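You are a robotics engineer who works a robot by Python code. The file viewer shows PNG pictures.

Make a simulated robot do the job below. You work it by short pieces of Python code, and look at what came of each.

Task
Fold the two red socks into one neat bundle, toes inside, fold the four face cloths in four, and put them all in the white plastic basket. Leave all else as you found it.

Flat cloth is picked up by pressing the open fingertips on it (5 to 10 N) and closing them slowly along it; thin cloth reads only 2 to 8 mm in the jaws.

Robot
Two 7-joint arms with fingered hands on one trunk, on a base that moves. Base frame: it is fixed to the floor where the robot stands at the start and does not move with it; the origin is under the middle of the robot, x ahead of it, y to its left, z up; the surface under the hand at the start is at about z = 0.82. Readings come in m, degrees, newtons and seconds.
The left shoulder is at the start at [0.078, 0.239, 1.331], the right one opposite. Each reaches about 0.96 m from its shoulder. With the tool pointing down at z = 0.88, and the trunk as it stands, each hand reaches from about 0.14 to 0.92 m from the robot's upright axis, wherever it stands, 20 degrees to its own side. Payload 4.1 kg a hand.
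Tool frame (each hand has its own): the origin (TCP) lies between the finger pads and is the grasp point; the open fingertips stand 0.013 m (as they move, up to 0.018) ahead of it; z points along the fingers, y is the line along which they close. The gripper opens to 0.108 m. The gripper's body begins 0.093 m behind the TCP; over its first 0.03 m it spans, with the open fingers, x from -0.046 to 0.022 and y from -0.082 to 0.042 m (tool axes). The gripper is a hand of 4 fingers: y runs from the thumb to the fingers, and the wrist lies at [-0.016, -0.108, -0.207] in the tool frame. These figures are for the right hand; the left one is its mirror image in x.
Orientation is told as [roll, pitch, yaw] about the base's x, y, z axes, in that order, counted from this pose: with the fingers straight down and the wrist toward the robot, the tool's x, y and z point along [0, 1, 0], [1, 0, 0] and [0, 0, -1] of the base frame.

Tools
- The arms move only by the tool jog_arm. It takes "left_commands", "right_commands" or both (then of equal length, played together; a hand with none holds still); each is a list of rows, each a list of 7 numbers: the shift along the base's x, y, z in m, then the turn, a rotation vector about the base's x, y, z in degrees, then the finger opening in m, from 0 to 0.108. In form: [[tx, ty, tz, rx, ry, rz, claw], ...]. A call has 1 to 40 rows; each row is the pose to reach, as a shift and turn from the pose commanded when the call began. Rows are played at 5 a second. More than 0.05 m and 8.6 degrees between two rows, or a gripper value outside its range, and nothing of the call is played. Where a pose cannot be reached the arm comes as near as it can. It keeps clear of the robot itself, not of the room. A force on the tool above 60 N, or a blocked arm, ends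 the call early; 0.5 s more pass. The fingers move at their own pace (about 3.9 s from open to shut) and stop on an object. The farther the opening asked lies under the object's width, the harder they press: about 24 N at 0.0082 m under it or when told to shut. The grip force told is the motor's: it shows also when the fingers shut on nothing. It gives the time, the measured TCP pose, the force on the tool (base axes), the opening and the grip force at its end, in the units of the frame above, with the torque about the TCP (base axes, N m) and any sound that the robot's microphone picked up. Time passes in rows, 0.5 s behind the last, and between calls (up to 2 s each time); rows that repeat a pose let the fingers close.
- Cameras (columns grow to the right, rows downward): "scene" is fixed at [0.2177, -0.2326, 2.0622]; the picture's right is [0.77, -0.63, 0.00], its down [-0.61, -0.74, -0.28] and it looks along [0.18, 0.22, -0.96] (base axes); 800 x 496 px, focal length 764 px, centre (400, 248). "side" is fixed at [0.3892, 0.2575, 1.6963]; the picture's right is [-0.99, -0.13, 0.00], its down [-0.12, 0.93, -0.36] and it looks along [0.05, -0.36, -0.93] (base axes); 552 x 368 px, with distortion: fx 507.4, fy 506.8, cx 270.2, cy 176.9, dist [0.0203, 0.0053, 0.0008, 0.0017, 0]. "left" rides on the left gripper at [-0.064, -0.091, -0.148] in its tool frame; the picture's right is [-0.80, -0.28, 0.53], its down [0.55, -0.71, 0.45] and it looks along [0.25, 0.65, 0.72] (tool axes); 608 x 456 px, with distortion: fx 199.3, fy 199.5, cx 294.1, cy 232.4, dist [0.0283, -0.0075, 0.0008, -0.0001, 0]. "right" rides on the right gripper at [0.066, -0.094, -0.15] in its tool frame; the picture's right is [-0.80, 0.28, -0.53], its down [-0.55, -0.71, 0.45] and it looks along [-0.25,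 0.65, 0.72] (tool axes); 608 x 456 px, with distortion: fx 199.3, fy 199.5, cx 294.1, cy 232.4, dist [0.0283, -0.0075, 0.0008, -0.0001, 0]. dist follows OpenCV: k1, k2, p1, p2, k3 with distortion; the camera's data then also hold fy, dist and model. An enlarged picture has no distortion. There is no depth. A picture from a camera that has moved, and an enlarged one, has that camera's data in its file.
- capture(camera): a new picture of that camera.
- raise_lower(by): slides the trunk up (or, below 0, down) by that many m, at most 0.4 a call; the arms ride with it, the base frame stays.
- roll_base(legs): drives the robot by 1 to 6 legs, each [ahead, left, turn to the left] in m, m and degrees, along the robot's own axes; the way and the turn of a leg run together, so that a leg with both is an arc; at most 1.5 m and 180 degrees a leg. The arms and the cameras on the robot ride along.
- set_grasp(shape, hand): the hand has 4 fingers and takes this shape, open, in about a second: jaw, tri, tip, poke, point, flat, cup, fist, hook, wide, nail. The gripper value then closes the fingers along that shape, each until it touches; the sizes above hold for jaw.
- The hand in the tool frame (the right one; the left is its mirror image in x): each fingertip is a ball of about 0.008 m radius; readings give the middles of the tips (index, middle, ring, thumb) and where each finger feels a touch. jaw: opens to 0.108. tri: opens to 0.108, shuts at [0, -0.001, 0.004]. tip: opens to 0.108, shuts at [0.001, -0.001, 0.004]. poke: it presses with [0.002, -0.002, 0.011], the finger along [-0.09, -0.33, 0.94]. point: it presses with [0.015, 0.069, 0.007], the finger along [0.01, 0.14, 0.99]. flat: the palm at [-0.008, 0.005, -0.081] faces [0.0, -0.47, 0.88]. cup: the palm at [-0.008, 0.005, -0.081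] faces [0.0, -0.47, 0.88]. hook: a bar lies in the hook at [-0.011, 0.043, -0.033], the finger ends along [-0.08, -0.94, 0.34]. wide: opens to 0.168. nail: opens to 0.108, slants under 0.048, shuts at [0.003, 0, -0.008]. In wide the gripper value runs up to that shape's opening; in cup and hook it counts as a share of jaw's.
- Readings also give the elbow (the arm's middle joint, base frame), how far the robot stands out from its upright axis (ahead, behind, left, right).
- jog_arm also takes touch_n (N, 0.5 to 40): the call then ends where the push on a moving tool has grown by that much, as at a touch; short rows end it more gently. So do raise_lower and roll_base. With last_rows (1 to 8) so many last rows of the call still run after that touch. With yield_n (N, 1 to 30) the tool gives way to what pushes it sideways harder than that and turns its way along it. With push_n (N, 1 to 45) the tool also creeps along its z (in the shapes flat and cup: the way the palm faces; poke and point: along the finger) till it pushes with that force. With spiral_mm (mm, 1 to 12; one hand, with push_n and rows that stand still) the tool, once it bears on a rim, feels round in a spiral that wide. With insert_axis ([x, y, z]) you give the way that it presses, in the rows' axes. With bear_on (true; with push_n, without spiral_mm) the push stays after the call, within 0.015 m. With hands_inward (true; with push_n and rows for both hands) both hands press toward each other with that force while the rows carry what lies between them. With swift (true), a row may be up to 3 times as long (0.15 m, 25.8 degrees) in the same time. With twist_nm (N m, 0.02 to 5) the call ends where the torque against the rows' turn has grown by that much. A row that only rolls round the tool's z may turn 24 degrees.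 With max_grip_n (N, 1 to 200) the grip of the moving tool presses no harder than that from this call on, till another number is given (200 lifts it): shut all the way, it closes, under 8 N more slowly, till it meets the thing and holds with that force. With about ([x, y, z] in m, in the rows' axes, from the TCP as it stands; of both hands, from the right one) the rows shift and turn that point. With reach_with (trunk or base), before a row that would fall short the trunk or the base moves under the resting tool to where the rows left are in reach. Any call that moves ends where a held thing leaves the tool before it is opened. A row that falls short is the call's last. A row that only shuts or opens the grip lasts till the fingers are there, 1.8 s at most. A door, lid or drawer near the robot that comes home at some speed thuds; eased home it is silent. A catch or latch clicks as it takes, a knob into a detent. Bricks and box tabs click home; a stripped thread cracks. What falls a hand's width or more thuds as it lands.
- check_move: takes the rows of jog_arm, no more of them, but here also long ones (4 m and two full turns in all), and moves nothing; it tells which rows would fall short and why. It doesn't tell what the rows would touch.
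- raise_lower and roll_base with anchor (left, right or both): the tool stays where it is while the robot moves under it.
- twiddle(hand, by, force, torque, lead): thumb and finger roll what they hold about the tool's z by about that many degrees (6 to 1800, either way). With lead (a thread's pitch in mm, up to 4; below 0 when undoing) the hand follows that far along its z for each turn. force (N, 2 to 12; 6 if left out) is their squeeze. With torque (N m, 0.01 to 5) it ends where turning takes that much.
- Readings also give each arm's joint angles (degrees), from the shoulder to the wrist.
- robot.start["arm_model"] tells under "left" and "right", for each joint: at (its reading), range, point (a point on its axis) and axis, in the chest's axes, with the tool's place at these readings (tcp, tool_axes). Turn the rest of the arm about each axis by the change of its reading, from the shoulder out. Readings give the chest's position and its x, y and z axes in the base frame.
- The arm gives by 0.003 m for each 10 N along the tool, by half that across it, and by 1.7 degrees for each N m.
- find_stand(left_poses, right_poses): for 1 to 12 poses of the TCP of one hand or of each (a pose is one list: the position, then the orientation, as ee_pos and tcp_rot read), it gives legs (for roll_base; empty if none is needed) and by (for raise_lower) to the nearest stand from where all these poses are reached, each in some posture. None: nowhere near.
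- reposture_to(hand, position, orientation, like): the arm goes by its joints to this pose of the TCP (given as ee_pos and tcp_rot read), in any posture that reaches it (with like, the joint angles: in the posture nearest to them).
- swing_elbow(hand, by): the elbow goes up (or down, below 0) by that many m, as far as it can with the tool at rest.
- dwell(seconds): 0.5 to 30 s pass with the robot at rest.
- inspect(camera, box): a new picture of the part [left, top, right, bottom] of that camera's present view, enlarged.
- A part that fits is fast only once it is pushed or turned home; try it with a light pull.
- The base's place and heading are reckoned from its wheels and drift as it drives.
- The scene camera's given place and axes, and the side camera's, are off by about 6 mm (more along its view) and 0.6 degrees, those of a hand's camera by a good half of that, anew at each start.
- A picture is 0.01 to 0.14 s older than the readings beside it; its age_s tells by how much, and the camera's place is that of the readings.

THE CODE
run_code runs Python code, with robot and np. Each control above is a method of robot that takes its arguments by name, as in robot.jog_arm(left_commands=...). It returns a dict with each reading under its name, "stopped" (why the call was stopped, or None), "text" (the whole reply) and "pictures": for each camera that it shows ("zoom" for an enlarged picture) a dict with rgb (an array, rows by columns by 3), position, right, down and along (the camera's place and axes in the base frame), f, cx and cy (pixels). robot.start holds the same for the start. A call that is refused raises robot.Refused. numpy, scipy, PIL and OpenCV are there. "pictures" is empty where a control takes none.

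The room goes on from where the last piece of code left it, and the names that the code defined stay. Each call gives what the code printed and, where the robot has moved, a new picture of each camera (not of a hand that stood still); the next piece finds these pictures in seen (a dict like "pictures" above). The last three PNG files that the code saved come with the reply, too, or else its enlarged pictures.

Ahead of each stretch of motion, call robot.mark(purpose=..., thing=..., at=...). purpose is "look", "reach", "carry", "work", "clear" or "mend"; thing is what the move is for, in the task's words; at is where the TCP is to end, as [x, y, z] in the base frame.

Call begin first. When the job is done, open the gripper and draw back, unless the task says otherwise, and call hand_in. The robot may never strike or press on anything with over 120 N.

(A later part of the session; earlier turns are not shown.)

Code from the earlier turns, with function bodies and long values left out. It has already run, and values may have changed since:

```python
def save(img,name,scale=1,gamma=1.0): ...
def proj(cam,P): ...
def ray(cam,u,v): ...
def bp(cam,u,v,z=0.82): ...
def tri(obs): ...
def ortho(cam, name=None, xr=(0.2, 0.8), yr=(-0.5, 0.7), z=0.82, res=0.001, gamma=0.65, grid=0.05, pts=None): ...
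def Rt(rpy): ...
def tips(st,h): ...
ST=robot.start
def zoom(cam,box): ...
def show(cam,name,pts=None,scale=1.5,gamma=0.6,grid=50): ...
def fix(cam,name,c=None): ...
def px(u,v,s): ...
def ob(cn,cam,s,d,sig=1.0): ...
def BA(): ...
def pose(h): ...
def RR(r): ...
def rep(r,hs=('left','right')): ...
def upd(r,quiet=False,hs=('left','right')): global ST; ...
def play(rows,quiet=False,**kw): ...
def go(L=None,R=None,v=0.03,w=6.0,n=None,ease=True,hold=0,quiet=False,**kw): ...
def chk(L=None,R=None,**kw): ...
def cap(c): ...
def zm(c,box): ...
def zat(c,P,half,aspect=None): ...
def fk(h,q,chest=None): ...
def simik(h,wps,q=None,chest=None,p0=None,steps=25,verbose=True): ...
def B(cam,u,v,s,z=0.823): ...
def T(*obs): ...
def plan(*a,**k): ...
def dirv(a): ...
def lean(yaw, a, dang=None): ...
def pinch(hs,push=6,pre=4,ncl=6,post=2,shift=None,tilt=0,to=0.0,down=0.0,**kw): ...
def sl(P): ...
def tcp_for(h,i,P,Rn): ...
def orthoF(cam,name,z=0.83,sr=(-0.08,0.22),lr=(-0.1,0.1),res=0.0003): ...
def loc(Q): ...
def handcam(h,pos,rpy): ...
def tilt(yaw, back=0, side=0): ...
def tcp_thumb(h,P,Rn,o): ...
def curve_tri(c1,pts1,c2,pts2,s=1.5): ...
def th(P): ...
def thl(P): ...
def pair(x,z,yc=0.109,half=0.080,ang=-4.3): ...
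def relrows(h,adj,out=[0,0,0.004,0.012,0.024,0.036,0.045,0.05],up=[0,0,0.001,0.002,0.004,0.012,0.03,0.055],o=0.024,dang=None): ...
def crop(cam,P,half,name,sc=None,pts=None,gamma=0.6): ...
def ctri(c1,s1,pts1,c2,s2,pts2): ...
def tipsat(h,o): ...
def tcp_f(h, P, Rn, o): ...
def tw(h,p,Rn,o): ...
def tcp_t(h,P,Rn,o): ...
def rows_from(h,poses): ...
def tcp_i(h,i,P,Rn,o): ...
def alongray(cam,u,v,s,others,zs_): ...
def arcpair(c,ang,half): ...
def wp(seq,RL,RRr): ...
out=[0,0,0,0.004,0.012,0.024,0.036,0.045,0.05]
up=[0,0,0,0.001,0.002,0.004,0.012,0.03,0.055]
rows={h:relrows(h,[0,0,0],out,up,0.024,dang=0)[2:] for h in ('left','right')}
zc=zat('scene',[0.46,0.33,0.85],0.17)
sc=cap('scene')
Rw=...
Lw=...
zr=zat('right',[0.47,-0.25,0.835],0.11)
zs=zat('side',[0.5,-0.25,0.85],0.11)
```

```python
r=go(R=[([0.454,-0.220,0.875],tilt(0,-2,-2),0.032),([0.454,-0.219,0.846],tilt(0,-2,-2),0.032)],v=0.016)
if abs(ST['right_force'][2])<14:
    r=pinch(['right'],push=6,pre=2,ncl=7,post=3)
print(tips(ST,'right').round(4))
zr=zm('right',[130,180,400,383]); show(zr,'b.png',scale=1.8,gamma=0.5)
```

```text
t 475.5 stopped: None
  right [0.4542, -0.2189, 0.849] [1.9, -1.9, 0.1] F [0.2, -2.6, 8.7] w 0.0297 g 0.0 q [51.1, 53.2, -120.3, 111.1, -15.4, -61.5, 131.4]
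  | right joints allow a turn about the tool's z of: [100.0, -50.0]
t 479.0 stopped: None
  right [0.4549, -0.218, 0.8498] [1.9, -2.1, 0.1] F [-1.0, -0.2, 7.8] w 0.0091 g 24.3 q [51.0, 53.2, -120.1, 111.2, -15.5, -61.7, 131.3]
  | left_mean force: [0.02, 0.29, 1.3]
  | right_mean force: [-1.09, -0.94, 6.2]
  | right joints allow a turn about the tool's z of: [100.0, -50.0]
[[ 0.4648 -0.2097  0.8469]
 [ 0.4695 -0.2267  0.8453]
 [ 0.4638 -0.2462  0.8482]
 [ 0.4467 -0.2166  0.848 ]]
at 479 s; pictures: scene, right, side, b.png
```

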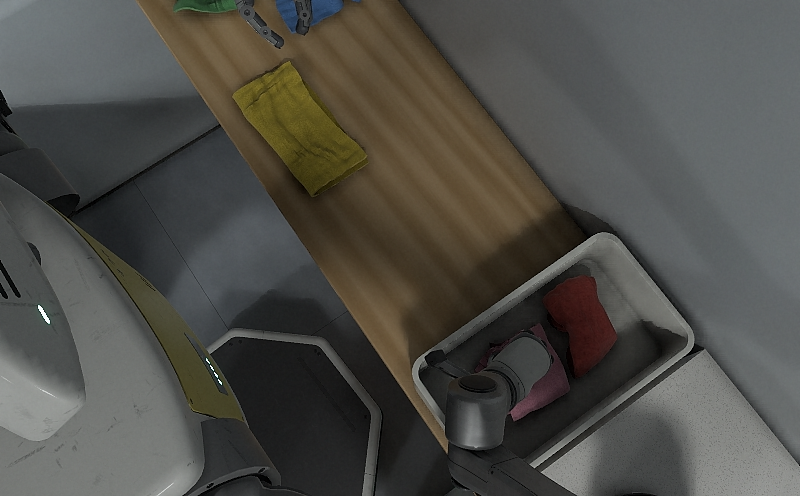

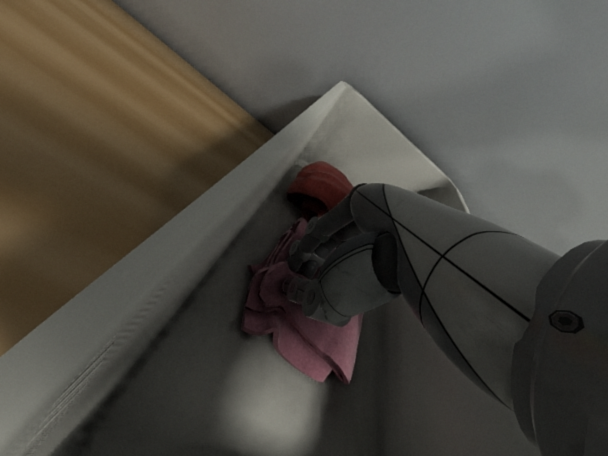

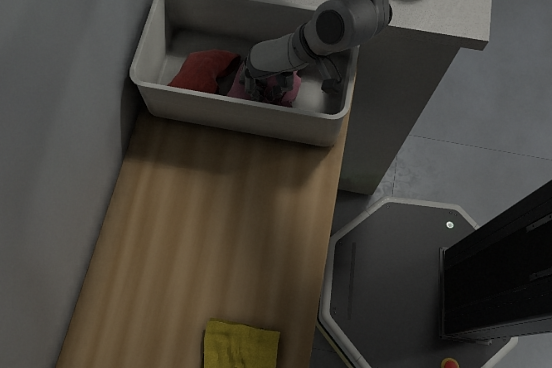

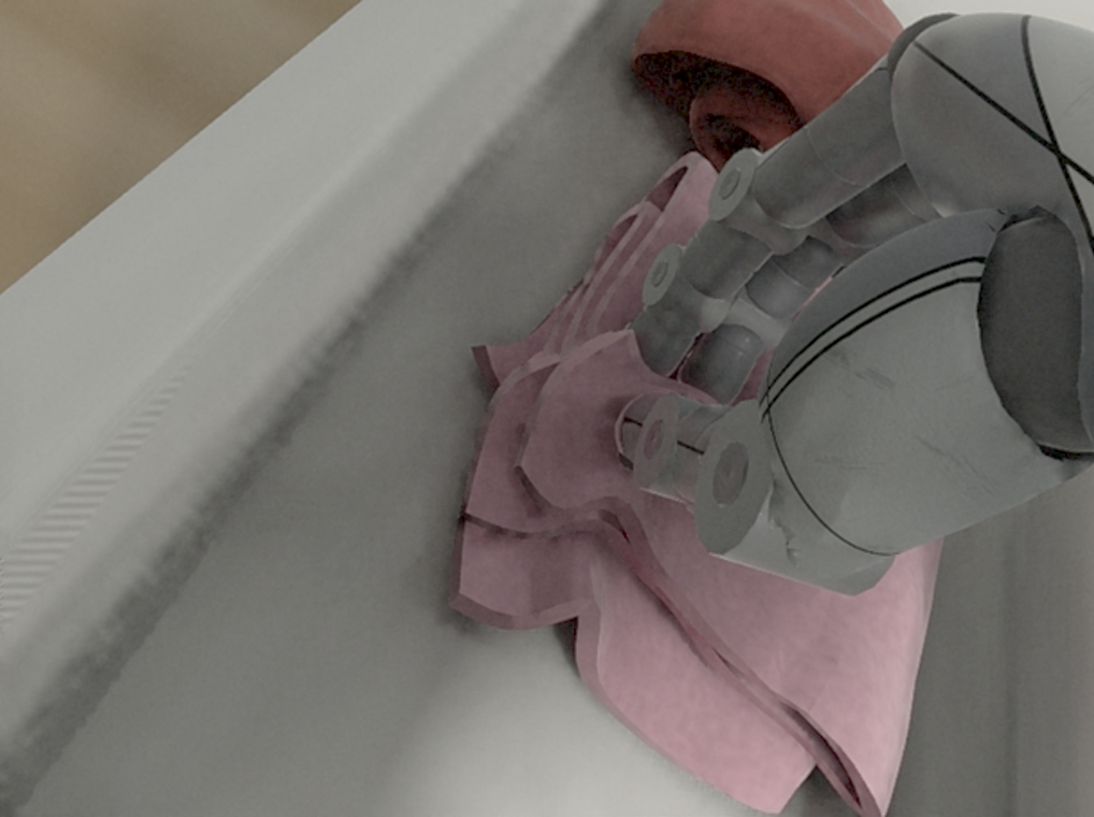

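```python
robot.mark(purpose='mend',thing='pink face cloth (hang it open to refold)',at=[0.55,0.12,1.225])
Rw=[([0.462,-0.225,0.94],tilt(2,0,0)),([0.49,-0.225,1.06],lean(6,6)),([0.53,-0.18,1.18],lean(12,4)),([0.55,-0.04,1.225],lean(12,0)),([0.55,0.12,1.225],lean(10,0))]
chk(R=Rw,v=0.025)
r=go(R=Rw,v=0.025)
```

```text
28 rows
every row is in reach
right fingertips at the last pose, as now bent (base frame): [[0.558, 0.129, 1.218], [0.564, 0.113, 1.218], [0.563, 0.094, 1.221], [0.541, 0.119, 1.221]]
t 485.1 stopped: None
  right [0.5487, 0.1199, 1.2223] [0.2, 0.3, 9.9] F [-0.2, -1.0, 0.8] w 0.0024 g 23.4 q [110.7, 27.5, -103.0, 119.3, 58.5, -66.9, 117.0]
  | right joints allow a turn about the tool's z of: [90.0, -60.0]
at 485 s; pictures: scene, right, side
```

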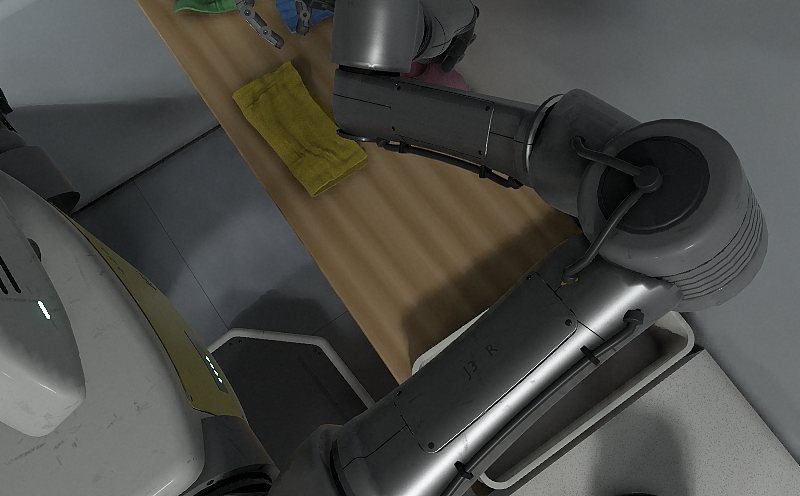

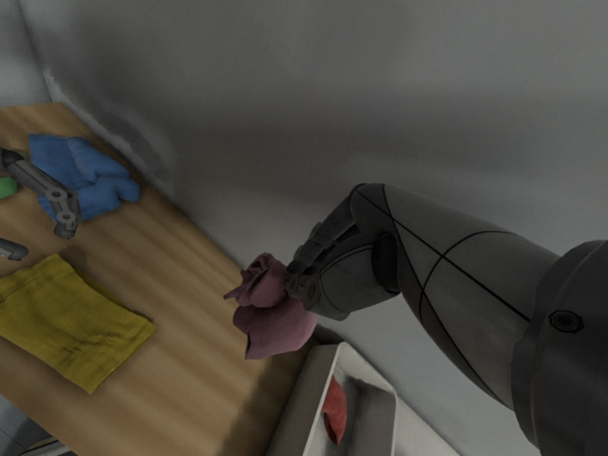

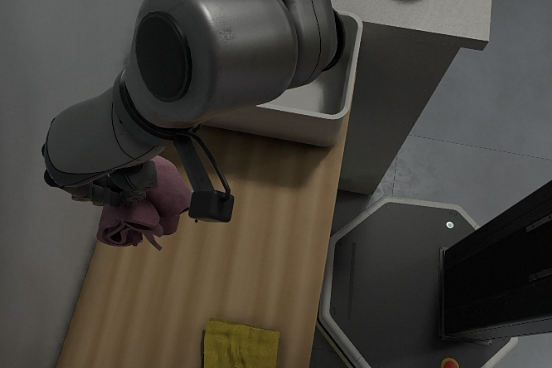

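```python
zl=zat('left',[0.54,0.13,1.08],0.15); show(zl,'a.png',scale=1.8,gamma=0.5)
zr=zm('right',[130,210,370,390]); show(zr,'b.png',scale=1.8,gamma=0.55)
zc=zat('scene',[0.53,0.14,1.05],0.12); show(zc,'c.png',scale=1.4,gamma=0.7)
```

```text
at 486 s; pictures: a.png, b.png, c.png
```

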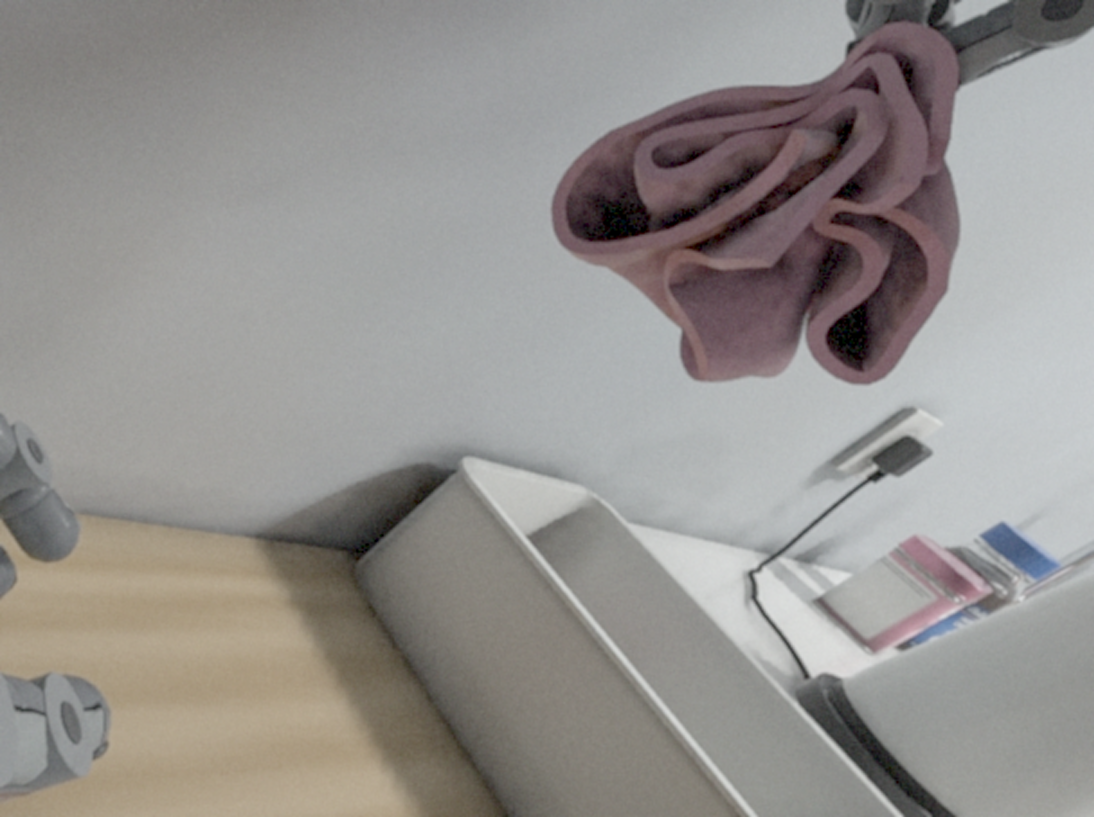

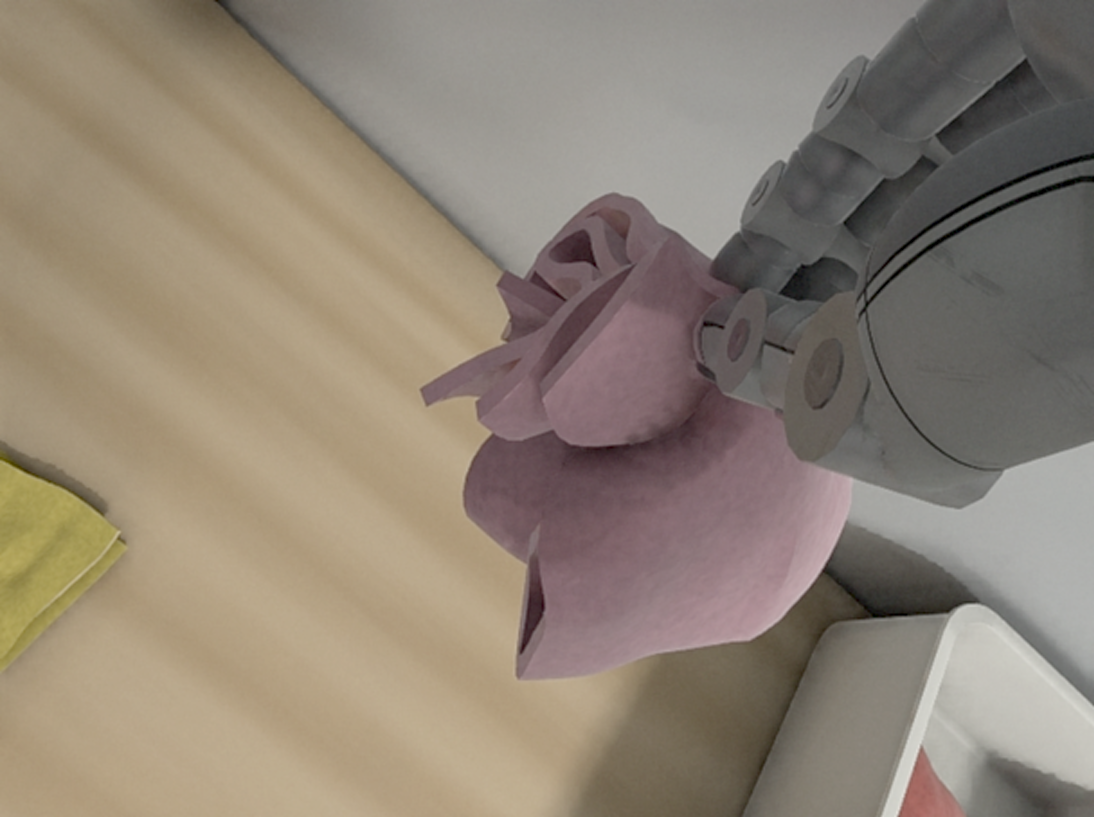

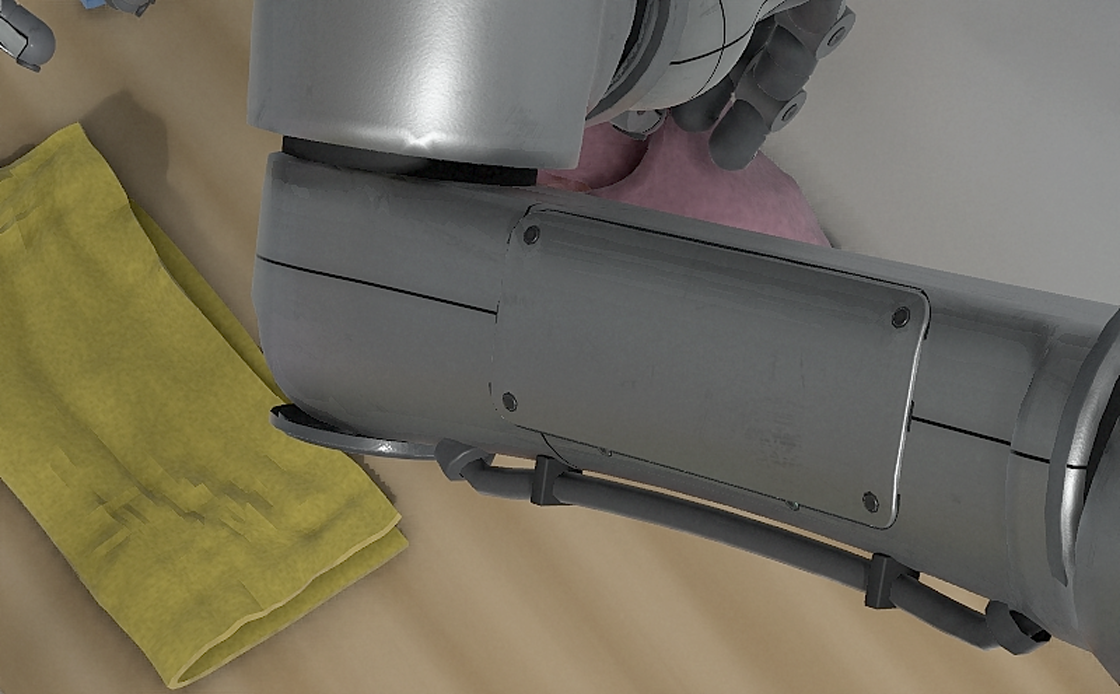

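```python
zs=zat('side',[0.55,0.14,1.16],0.07); show(zs,'c.png',scale=2,gamma=0.45)
zl=zat('left',[0.55,0.15,1.16],0.075); show(zl,'a.png',scale=1.8,gamma=0.45)
zr=zm('right',[200,240,320,330]); show(zr,'b.png',scale=1.8,gamma=0.5)
```

```text
at 486 s; pictures: c.png, a.png, b.png
```

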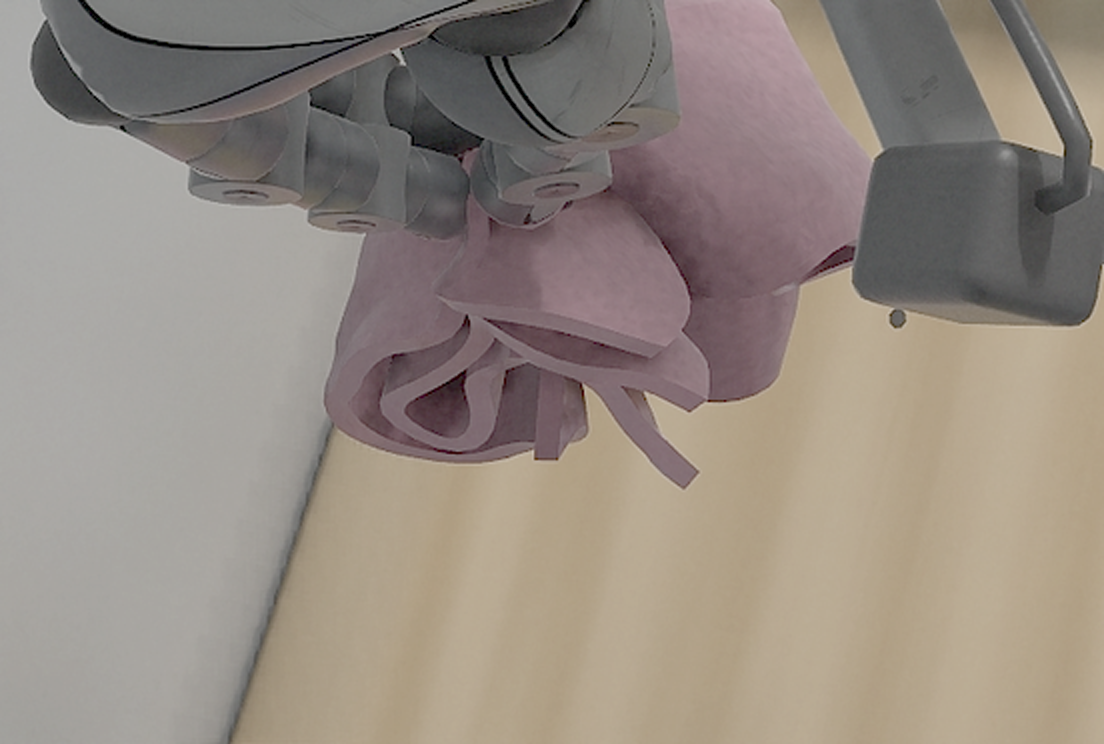

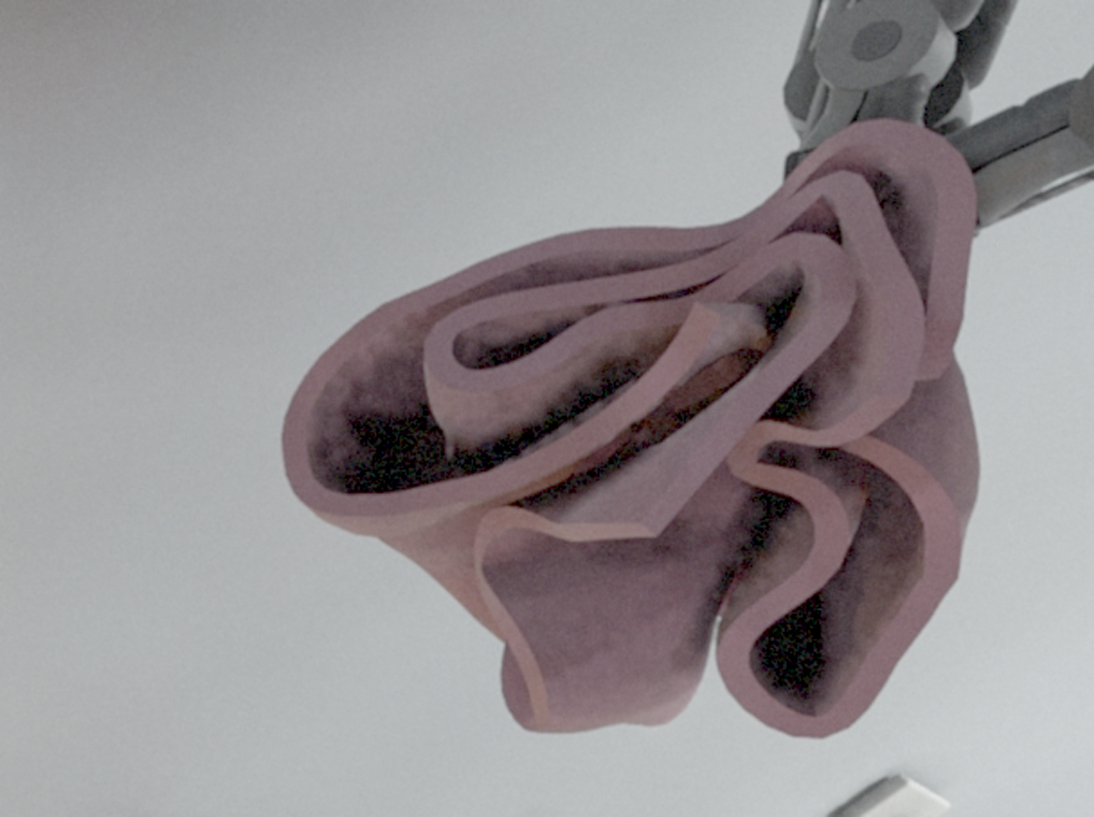

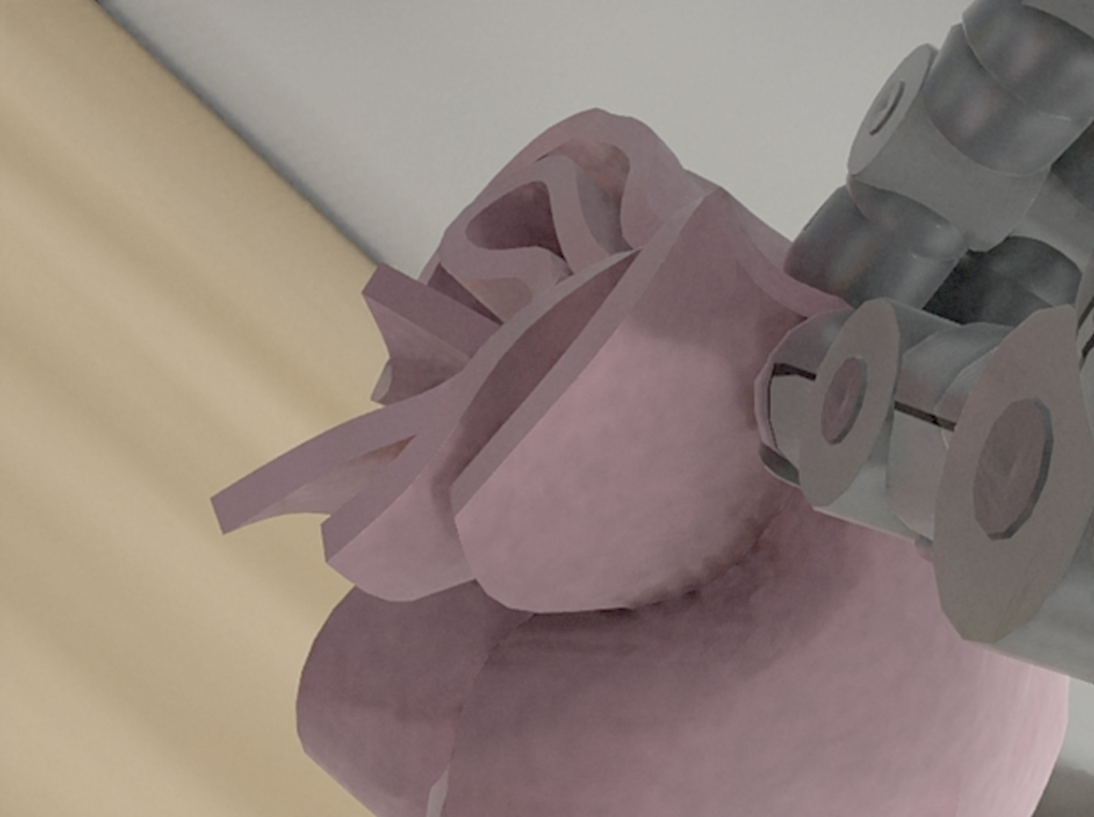

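```python
c3,e=T((zs,692,480,2),(zl,655,530,1.8),(zr,220,515,1.8)); print('c3',c3.round(4),e)
c4,e=T((zs,547,458,2),(zl,708,312,1.8),(zr,372,280,1.8)); print('c4',c4.round(4),e)
print('c2',T((zs,698,404,2),(zr,327,540,1.8)),'c1',T((zs,658,350,2),(zr,455,500,1.8)))
print('long'); ctri(zl,1.8,[(690,485),(740,425),(800,355),(830,290)],zs,2,[(692,480),(660,445),(630,415),(600,380),(540,350)])
print('long r'); ctri(zl,1.8,[(690,485),(740,425),(800,355)],zr,1.8,[(220,515),(280,475),(350,432),(420,410),(480,380)])
print('short'); ctri(zl,1.8,[(610,532),(570,532),(510,512)],zr,1.8,[(228,530),(270,515),(325,512),(380,520)])
print('short s'); ctri(zl,1.8,[(610,532),(570,532),(510,512),(482,550)],zs,2,[(692,480),(670,440),(650,410),(630,380),(600,350)])
```

```text
c3 [0.5203 0.1555 1.1548] 3.4
c4 [0.5397 0.1606 1.1839] 1.9
c2 (array([0.5127, 0.1494, 1.1935]), np.float64(1.6)) c1 (array([0.5183, 0.1436, 1.2058]), np.float64(0.4))
long
(690, 485) [0.522 0.155 1.163] 0.0
(740, 425) [0.525 0.152 1.174] 0.0
(800, 355) [0.528 0.15  1.186] 0.0
(830, 290) [0.534 0.147 1.196] 0.0
long r
(690, 485) [0.522 0.155 1.163] 0.1
(740, 425) [0.524 0.154 1.173] 0.1
(800, 355) [0.527 0.151 1.186] 0.1
short
(610, 532) [0.526 0.15  1.151] 0.0
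(570, 532) [0.535 0.14  1.147] 1.4
(510, 512) [0.541 0.14  1.142] 20.6
short s
(610, 532) [0.527 0.147 1.15 ] 0.0
(570, 532) [0.536 0.139 1.147] 0.0
(510, 512) [0.548 0.131 1.143] 4.3
(482, 550) [0.549 0.129 1.135] 0.4
at 486 s; pictures: none, as the robot has not moved
```

```python
print('c4 long'); E4=ctri(zl,1.8,[(690,345),(650,392),(600,432),(540,465),(480,487),(420,500)],zs,2,[(547,458),(520,452),(480,458),(440,457),(400,450),(360,432),(335,405)])
print('c2 short'); E2=ctri(zl,1.8,[(905,385),(870,425),(830,438),(770,428),(740,455)],zs,2,[(700,400),(707,370),(690,345),(660,320),(620,290)])
n=dirv(45); t=dirv(-45)
for nm,E in (('c4',np.vstack([c4,E4])),('c2',E2)):
    print(nm); print(np.c_[(E-c3)@t,(E-c3)@n,(E-c3)[:,2]].round(3))
```

```text
c4 long
(690, 345) [0.54  0.159 1.179] 4.7
(650, 392) [0.541 0.157 1.171] 8.5
(600, 432) [0.543 0.155 1.162] 9.7
(540, 465) [0.546 0.154 1.153] 8.3
(480, 487) [0.55  0.153 1.145] 4.6
(420, 500) [0.555 0.152 1.137] 0.0
c2 short
(905, 385) [0.517 0.138 1.191] 0.0
(870, 425) [0.515 0.142 1.183] 0.0
(830, 438) [0.519 0.136 1.18 ] 0.0
(770, 428) [0.53  0.13  1.177] 0.0
(740, 455) [0.53  0.129 1.171] 0.1
c4
[[ 0.01   0.017  0.029]
 [ 0.011  0.016  0.024]
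 [ 0.013  0.015  0.016]
 [ 0.016  0.016  0.008]
 [ 0.019  0.017 -0.002]
 [ 0.023  0.019 -0.01 ]
 [ 0.027  0.021 -0.018]]
c2
[[ 0.01  -0.014  0.036]
 [ 0.005 -0.013  0.029]
 [ 0.013 -0.014  0.025]
 [ 0.025 -0.012  0.022]
 [ 0.025 -0.012  0.016]]
at 486 s; pictures: none, as the robot has not moved
```

```python
robot.mark(purpose='reach',thing='pink face cloth (a free corner)',at=[0.555,0.155,1.125])
Rw=[([0.55,0.11,1.19],lean(-32,0))]
Lw=[([0.54,0.225,1.135],tilt(12,0,76),0.022)]
chk(L=Lw,R=Rw,v=0.02,w=5)
r=go(L=Lw,R=Rw,v=0.02,w=5)
zl=zat('left',[0.555,0.15,1.135],0.06); show(zl,'a.png',scale=1.8,gamma=0.45)
zr=zm('right',[190,230,330,335]); show(zr,'b.png',scale=1.8,gamma=0.5)
zc=zat('scene',[0.555,0.16,1.12],0.07); show(zc,'c.png',scale=1.4,gamma=0.6)
```

```text
11 rows
every row is in reach
left fingertips at the last pose, as now bent (base frame): [[0.562, 0.223, 1.143], [0.561, 0.227, 1.125], [0.559, 0.235, 1.109], [0.519, 0.217, 1.134]]
right fingertips at the last pose, as now bent (base frame): [[0.56, 0.108, 1.186], [0.55, 0.097, 1.187], [0.538, 0.085, 1.189], [0.547, 0.114, 1.189]]
t 489.0 stopped: None
  left [0.5412, 0.2242, 1.1357] [-76.0, -0.2, 12.2] F [0.4, 1.2, 1.3] w 0.0227 g 0.0 q [18.2, 77.8, -44.9, 126.3, 137.7, 11.6, 10.3]
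  right [0.5506, 0.1096, 1.1893] [-0.3, -0.1, -31.9] F [-1.1, 0.0, -0.5] w 0.0024 g 24.1 q [111.1, 15.9, -101.5, 109.1, 78.5, -86.5, 147.6]
  | left joints allow a turn about the tool's z of: [210.0, -20.0]
  | right joints allow a turn about the tool's z of: [40.0, -210.0]
at 489 s; pictures: scene, right, left, side, a.png, b.png, c.png
```

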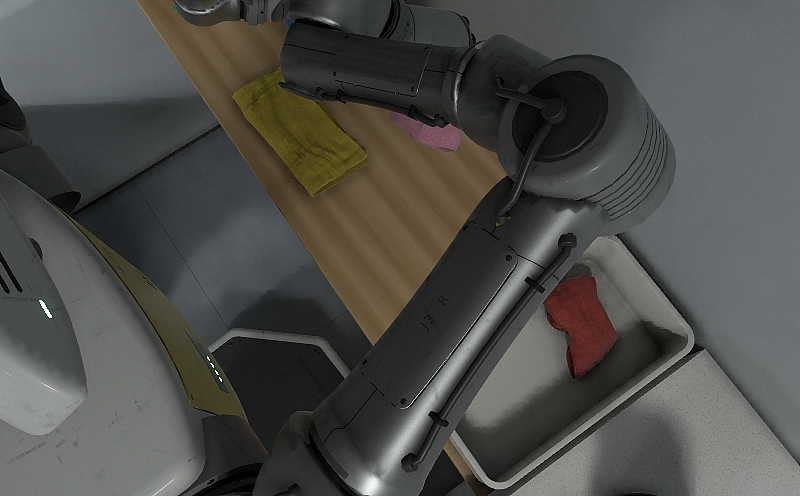

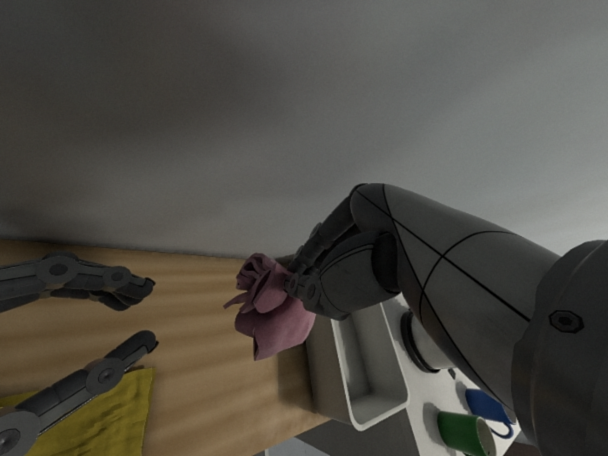

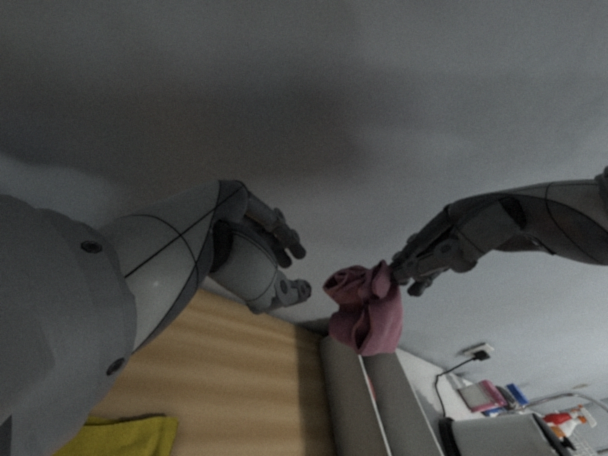

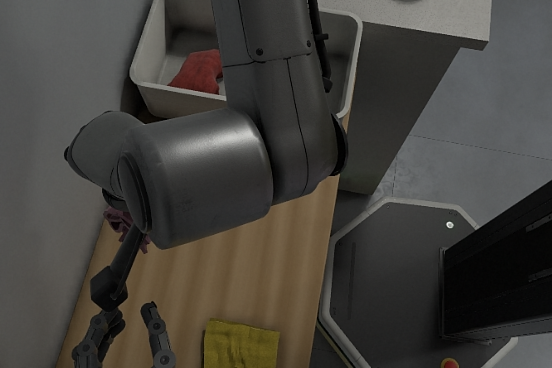

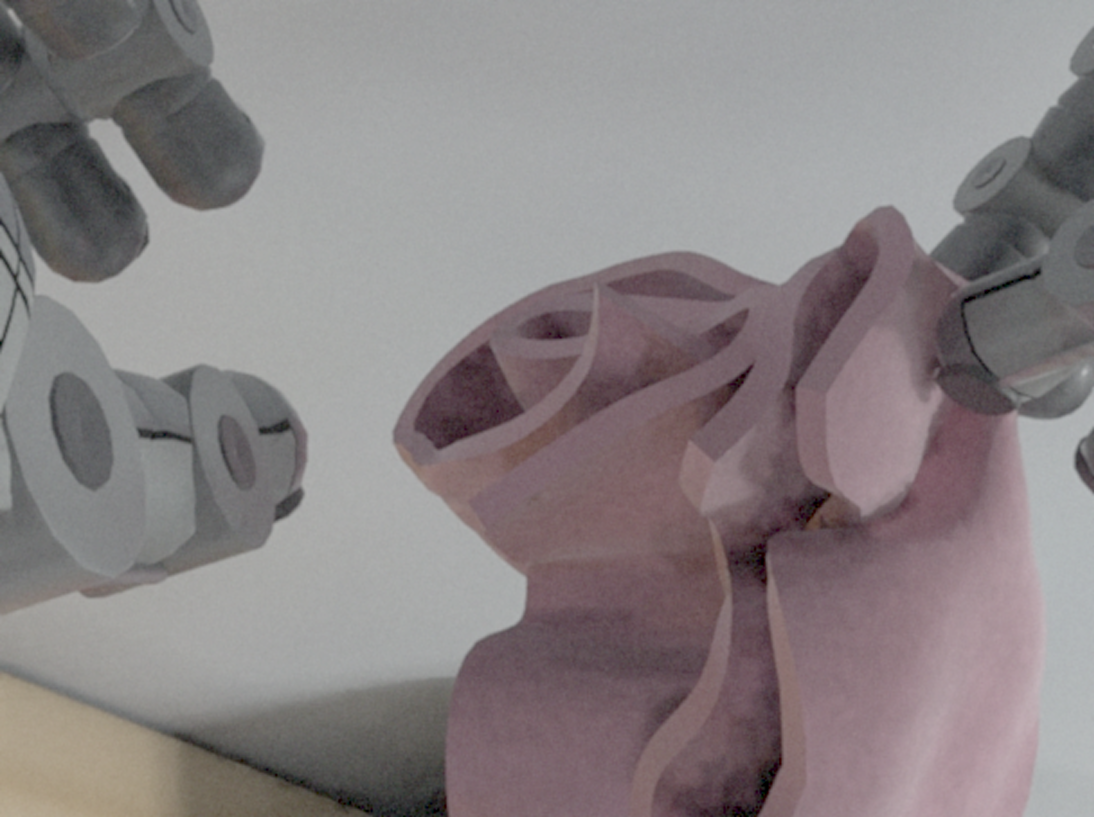

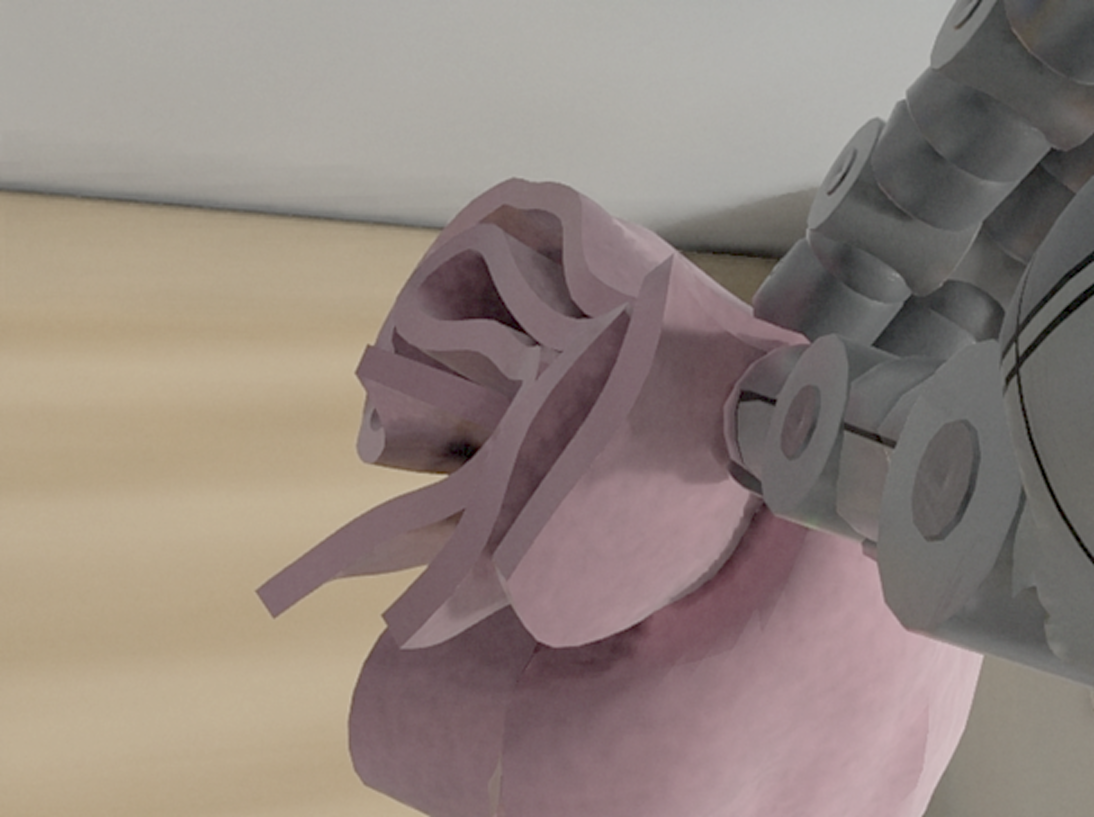

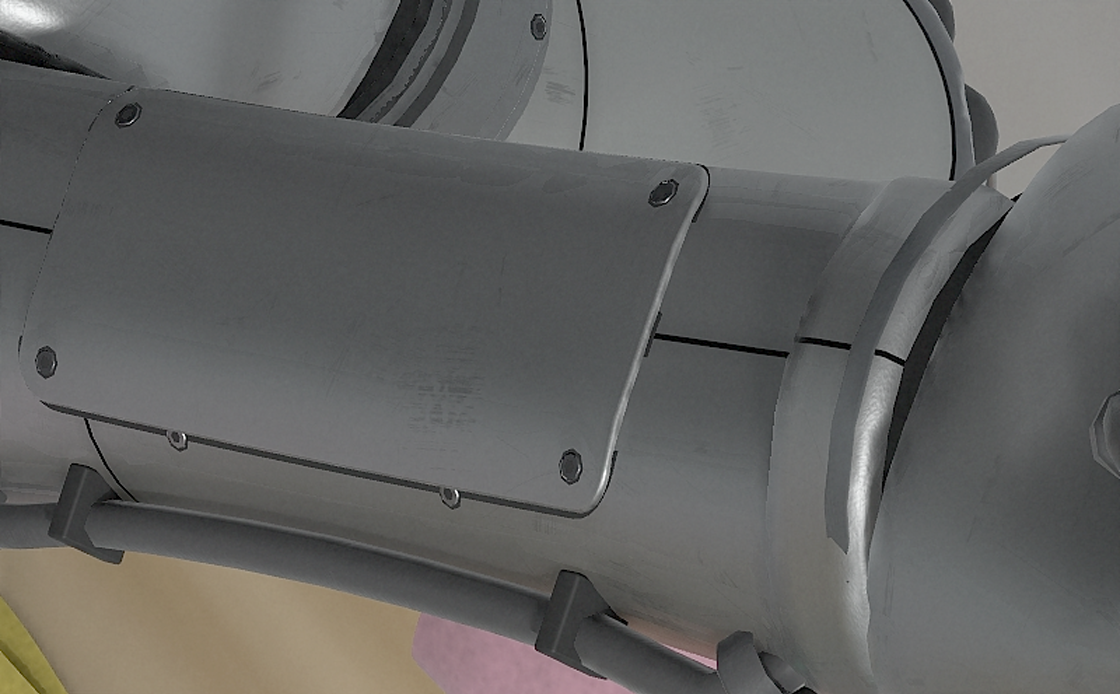

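```python
c3,e=T((zl,476,512,1.8),(zr,267,603,1.8)); print('c3',c3.round(4),e)
c4,e=T((zl,597,290,1.8),(zr,363,360,1.8)); print('c4',c4.round(4),e)
c2,e=T((zl,700,448,1.8),(zr,392,632,1.8)); print('c2',c2.round(4),e)
E3=ctri(zl,1.8,[(530,468),(590,428),(660,395)],zr,1.8,[(267,603),(320,560),(380,522),(450,492),(490,460)])
S3=ctri(zl,1.8,[(500,548),(527,572)],zr,1.8,[(275,615),(330,582),(380,572),(425,567),(470,560)])
E4=ctri(zl,1.8,[(592,335),(570,385),(530,425),(470,455)],zr,1.8,[(363,360),(365,390),(362,420),(365,455),(400,470),(450,475)])
Rm=Rt(ST['left_tcp_rot'])
for nm,E in (('E3',E3),('S3',S3),('E4',np.vstack([c4,E4])),('c2',c2[None])): print(nm,((E-c3)@Rm).round(3).tolist())
```

```text
c3 [0.5439 0.1546 1.121 ] 2.2
c4 [0.5665 0.1502 1.1498] 1.0
c2 [0.5347 0.151  1.1549] 3.5
(530, 468) [0.542 0.158 1.134] 2.4
(590, 428) [0.54  0.162 1.146] 1.1
(660, 395) [0.547 0.15  1.152] 0.0
(500, 548) [0.546 0.142 1.115] 0.0
(527, 572) [0.547 0.131 1.111] 0.0
(592, 335) [0.562 0.149 1.145] 0.1
(570, 385) [0.559 0.146 1.138] 0.0
(530, 425) [0.56  0.143 1.127] 0.1
(470, 455) [0.566 0.137 1.112] 0.0
E3 [[-0.012, -0.001, -0.007], [-0.023, -0.002, -0.014], [-0.031, 0.002, -0.002]]
S3 [[0.003, -0.0, 0.014], [0.004, -0.002, 0.025]]
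E4 [[-0.03, 0.021, 0.002], [-0.026, 0.017, 0.003], [-0.019, 0.013, 0.007], [-0.009, 0.014, 0.013], [0.004, 0.018, 0.023]]
c2 [[-0.033, -0.01, -0.007]]
at 489 s; pictures: none, as the robot has not moved
```

```python
P=c3+Rm@np.array([-0.009,-0.002,0.013-0.004])
print(P.round(4))
r=go(L=[(P-0.03*Rm[:,2],None,0.014),(P,None,0.014)],v=0.012)
zl=zm('left',[250,210,390,315]); show(zl,'a.png',scale=1.8,gamma=0.45)
zr=zm('right',[180,230,320,335]); show(zr,'b.png',scale=1.8,gamma=0.5)
```

```text
[0.5443 0.1436 1.1276]
t 491.4 stopped: None
  left [0.5435, 0.1432, 1.1274] [-76.0, -0.2, 12.2] F [0.0, 1.0, 1.4] w 0.015 g 0.0 q [34.0, 71.6, -62.2, 128.3, 148.0, 24.3, -0.3]
  | left joints allow a turn about the tool's z of: [20.0, -80.0]
at 491 s; pictures: scene, left, side, a.png, b.png
```

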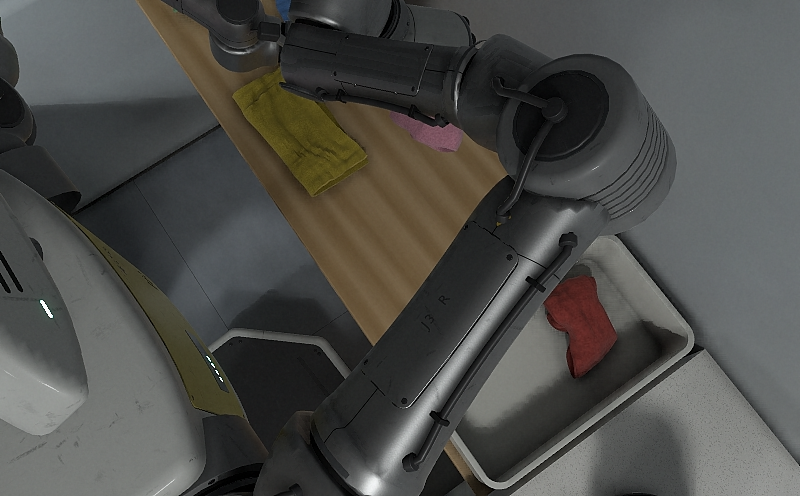

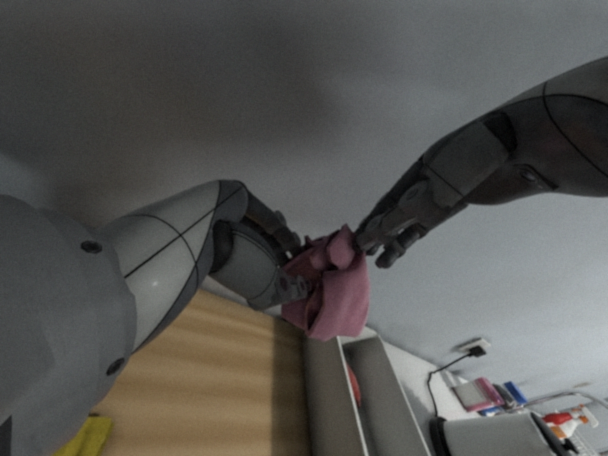

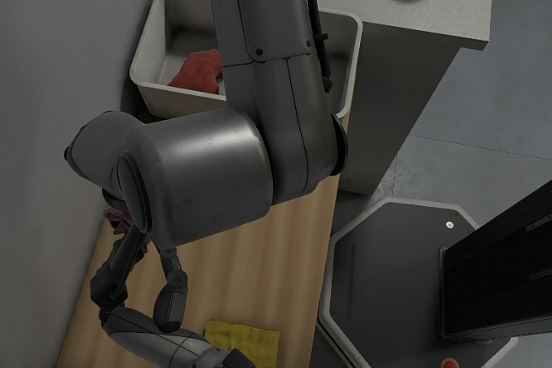

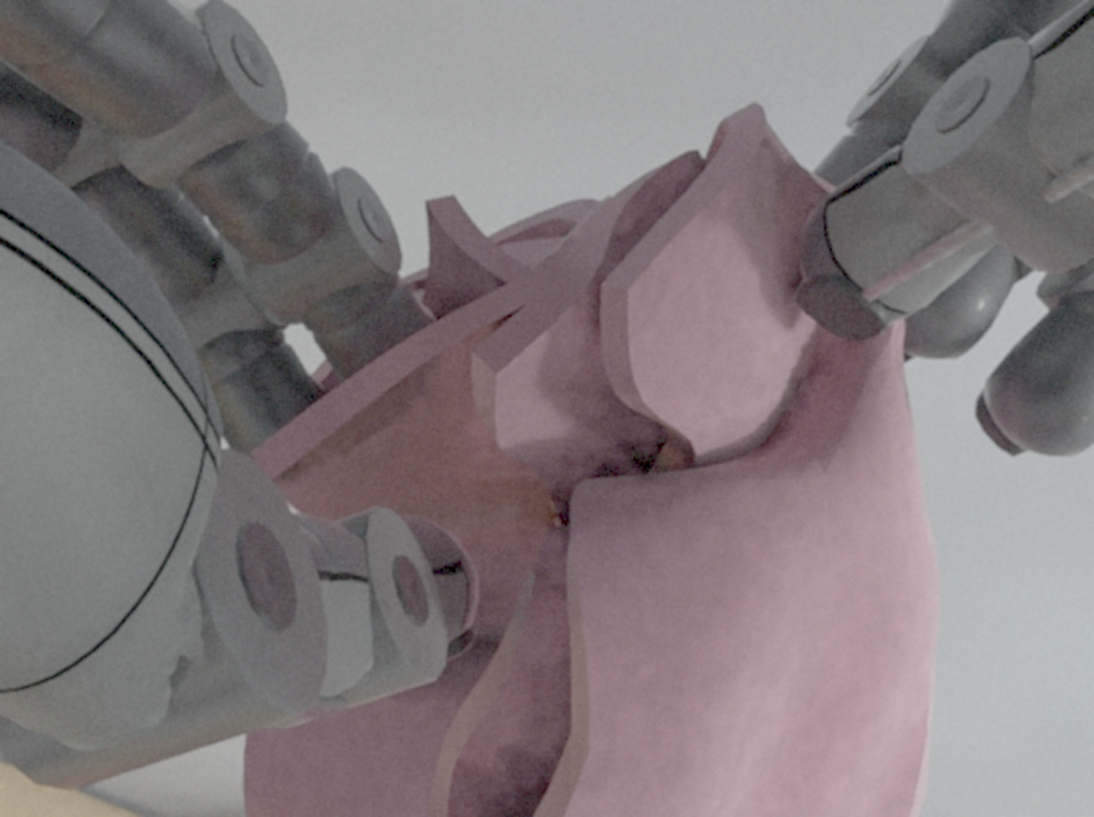

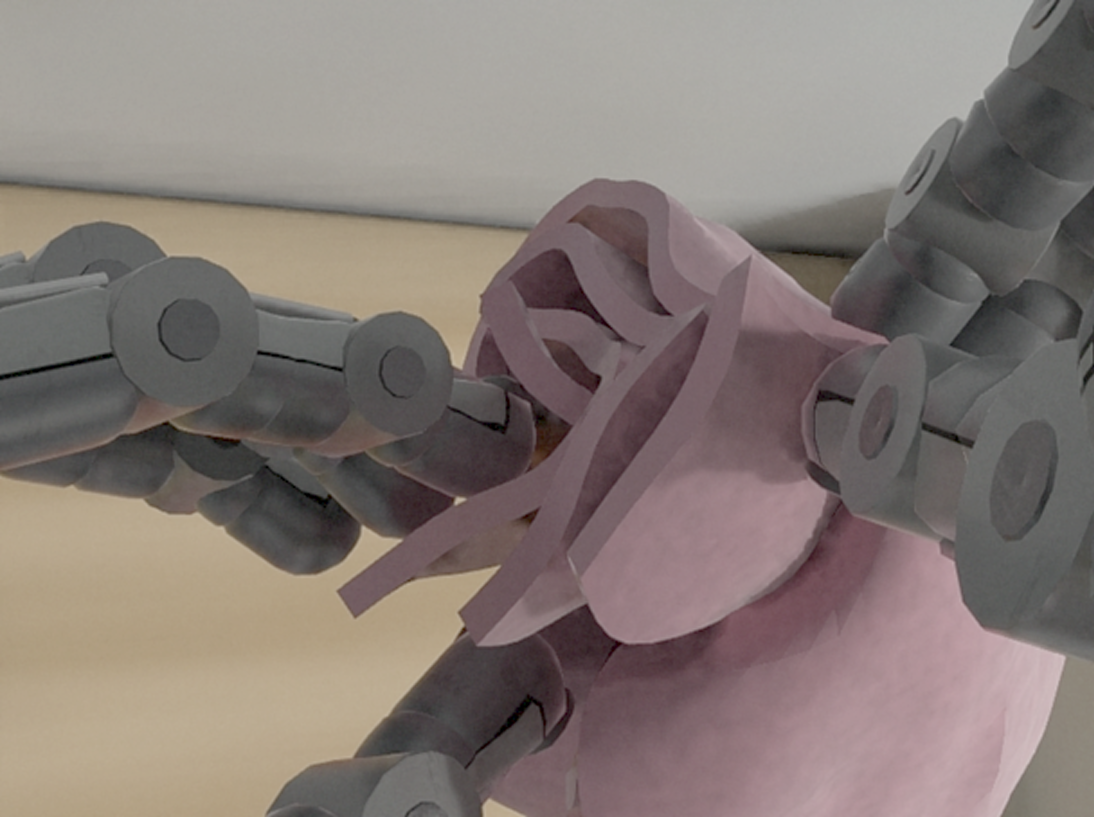

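```python
Rm=Rt(ST['left_tcp_rot']); d=0.004*Rm[:,2]-0.004*Rm[:,0]+0.001*Rm[:,1]
rows=np.array([np.r_[d*0.7,0,0,0,0.014],np.r_[d,0,0,0,0.007],np.r_[d,0,0,0,0],np.r_[d,0,0,0,0],np.r_[d,0,0,0,0],np.r_[d,0,0,0,0]])
r=play({'left':rows})
zl=zm('left',[250,210,390,315]); show(zl,'a.png',scale=1.8,gamma=0.45)
zr=zm('right',[180,230,320,335]); show(zr,'b.png',scale=1.8,gamma=0.5)
```

```text
t 493.5 stopped: None
  left [0.5454, 0.1391, 1.1299] [-76.0, -0.1, 12.2] F [-1.4, 2.4, 1.1] w 0.0056 g 24.1 q [35.2, 71.3, -62.8, 128.3, 149.2, 24.8, -0.9]
  | left_mean force: [-1.45, 2.33, 1.23]
  | right_mean force: [-0.82, -0.28, 0.84]
  | left joints allow a turn about the tool's z of: [20.0, -70.0]
at 494 s; pictures: scene, left, side, a.png, b.png
```

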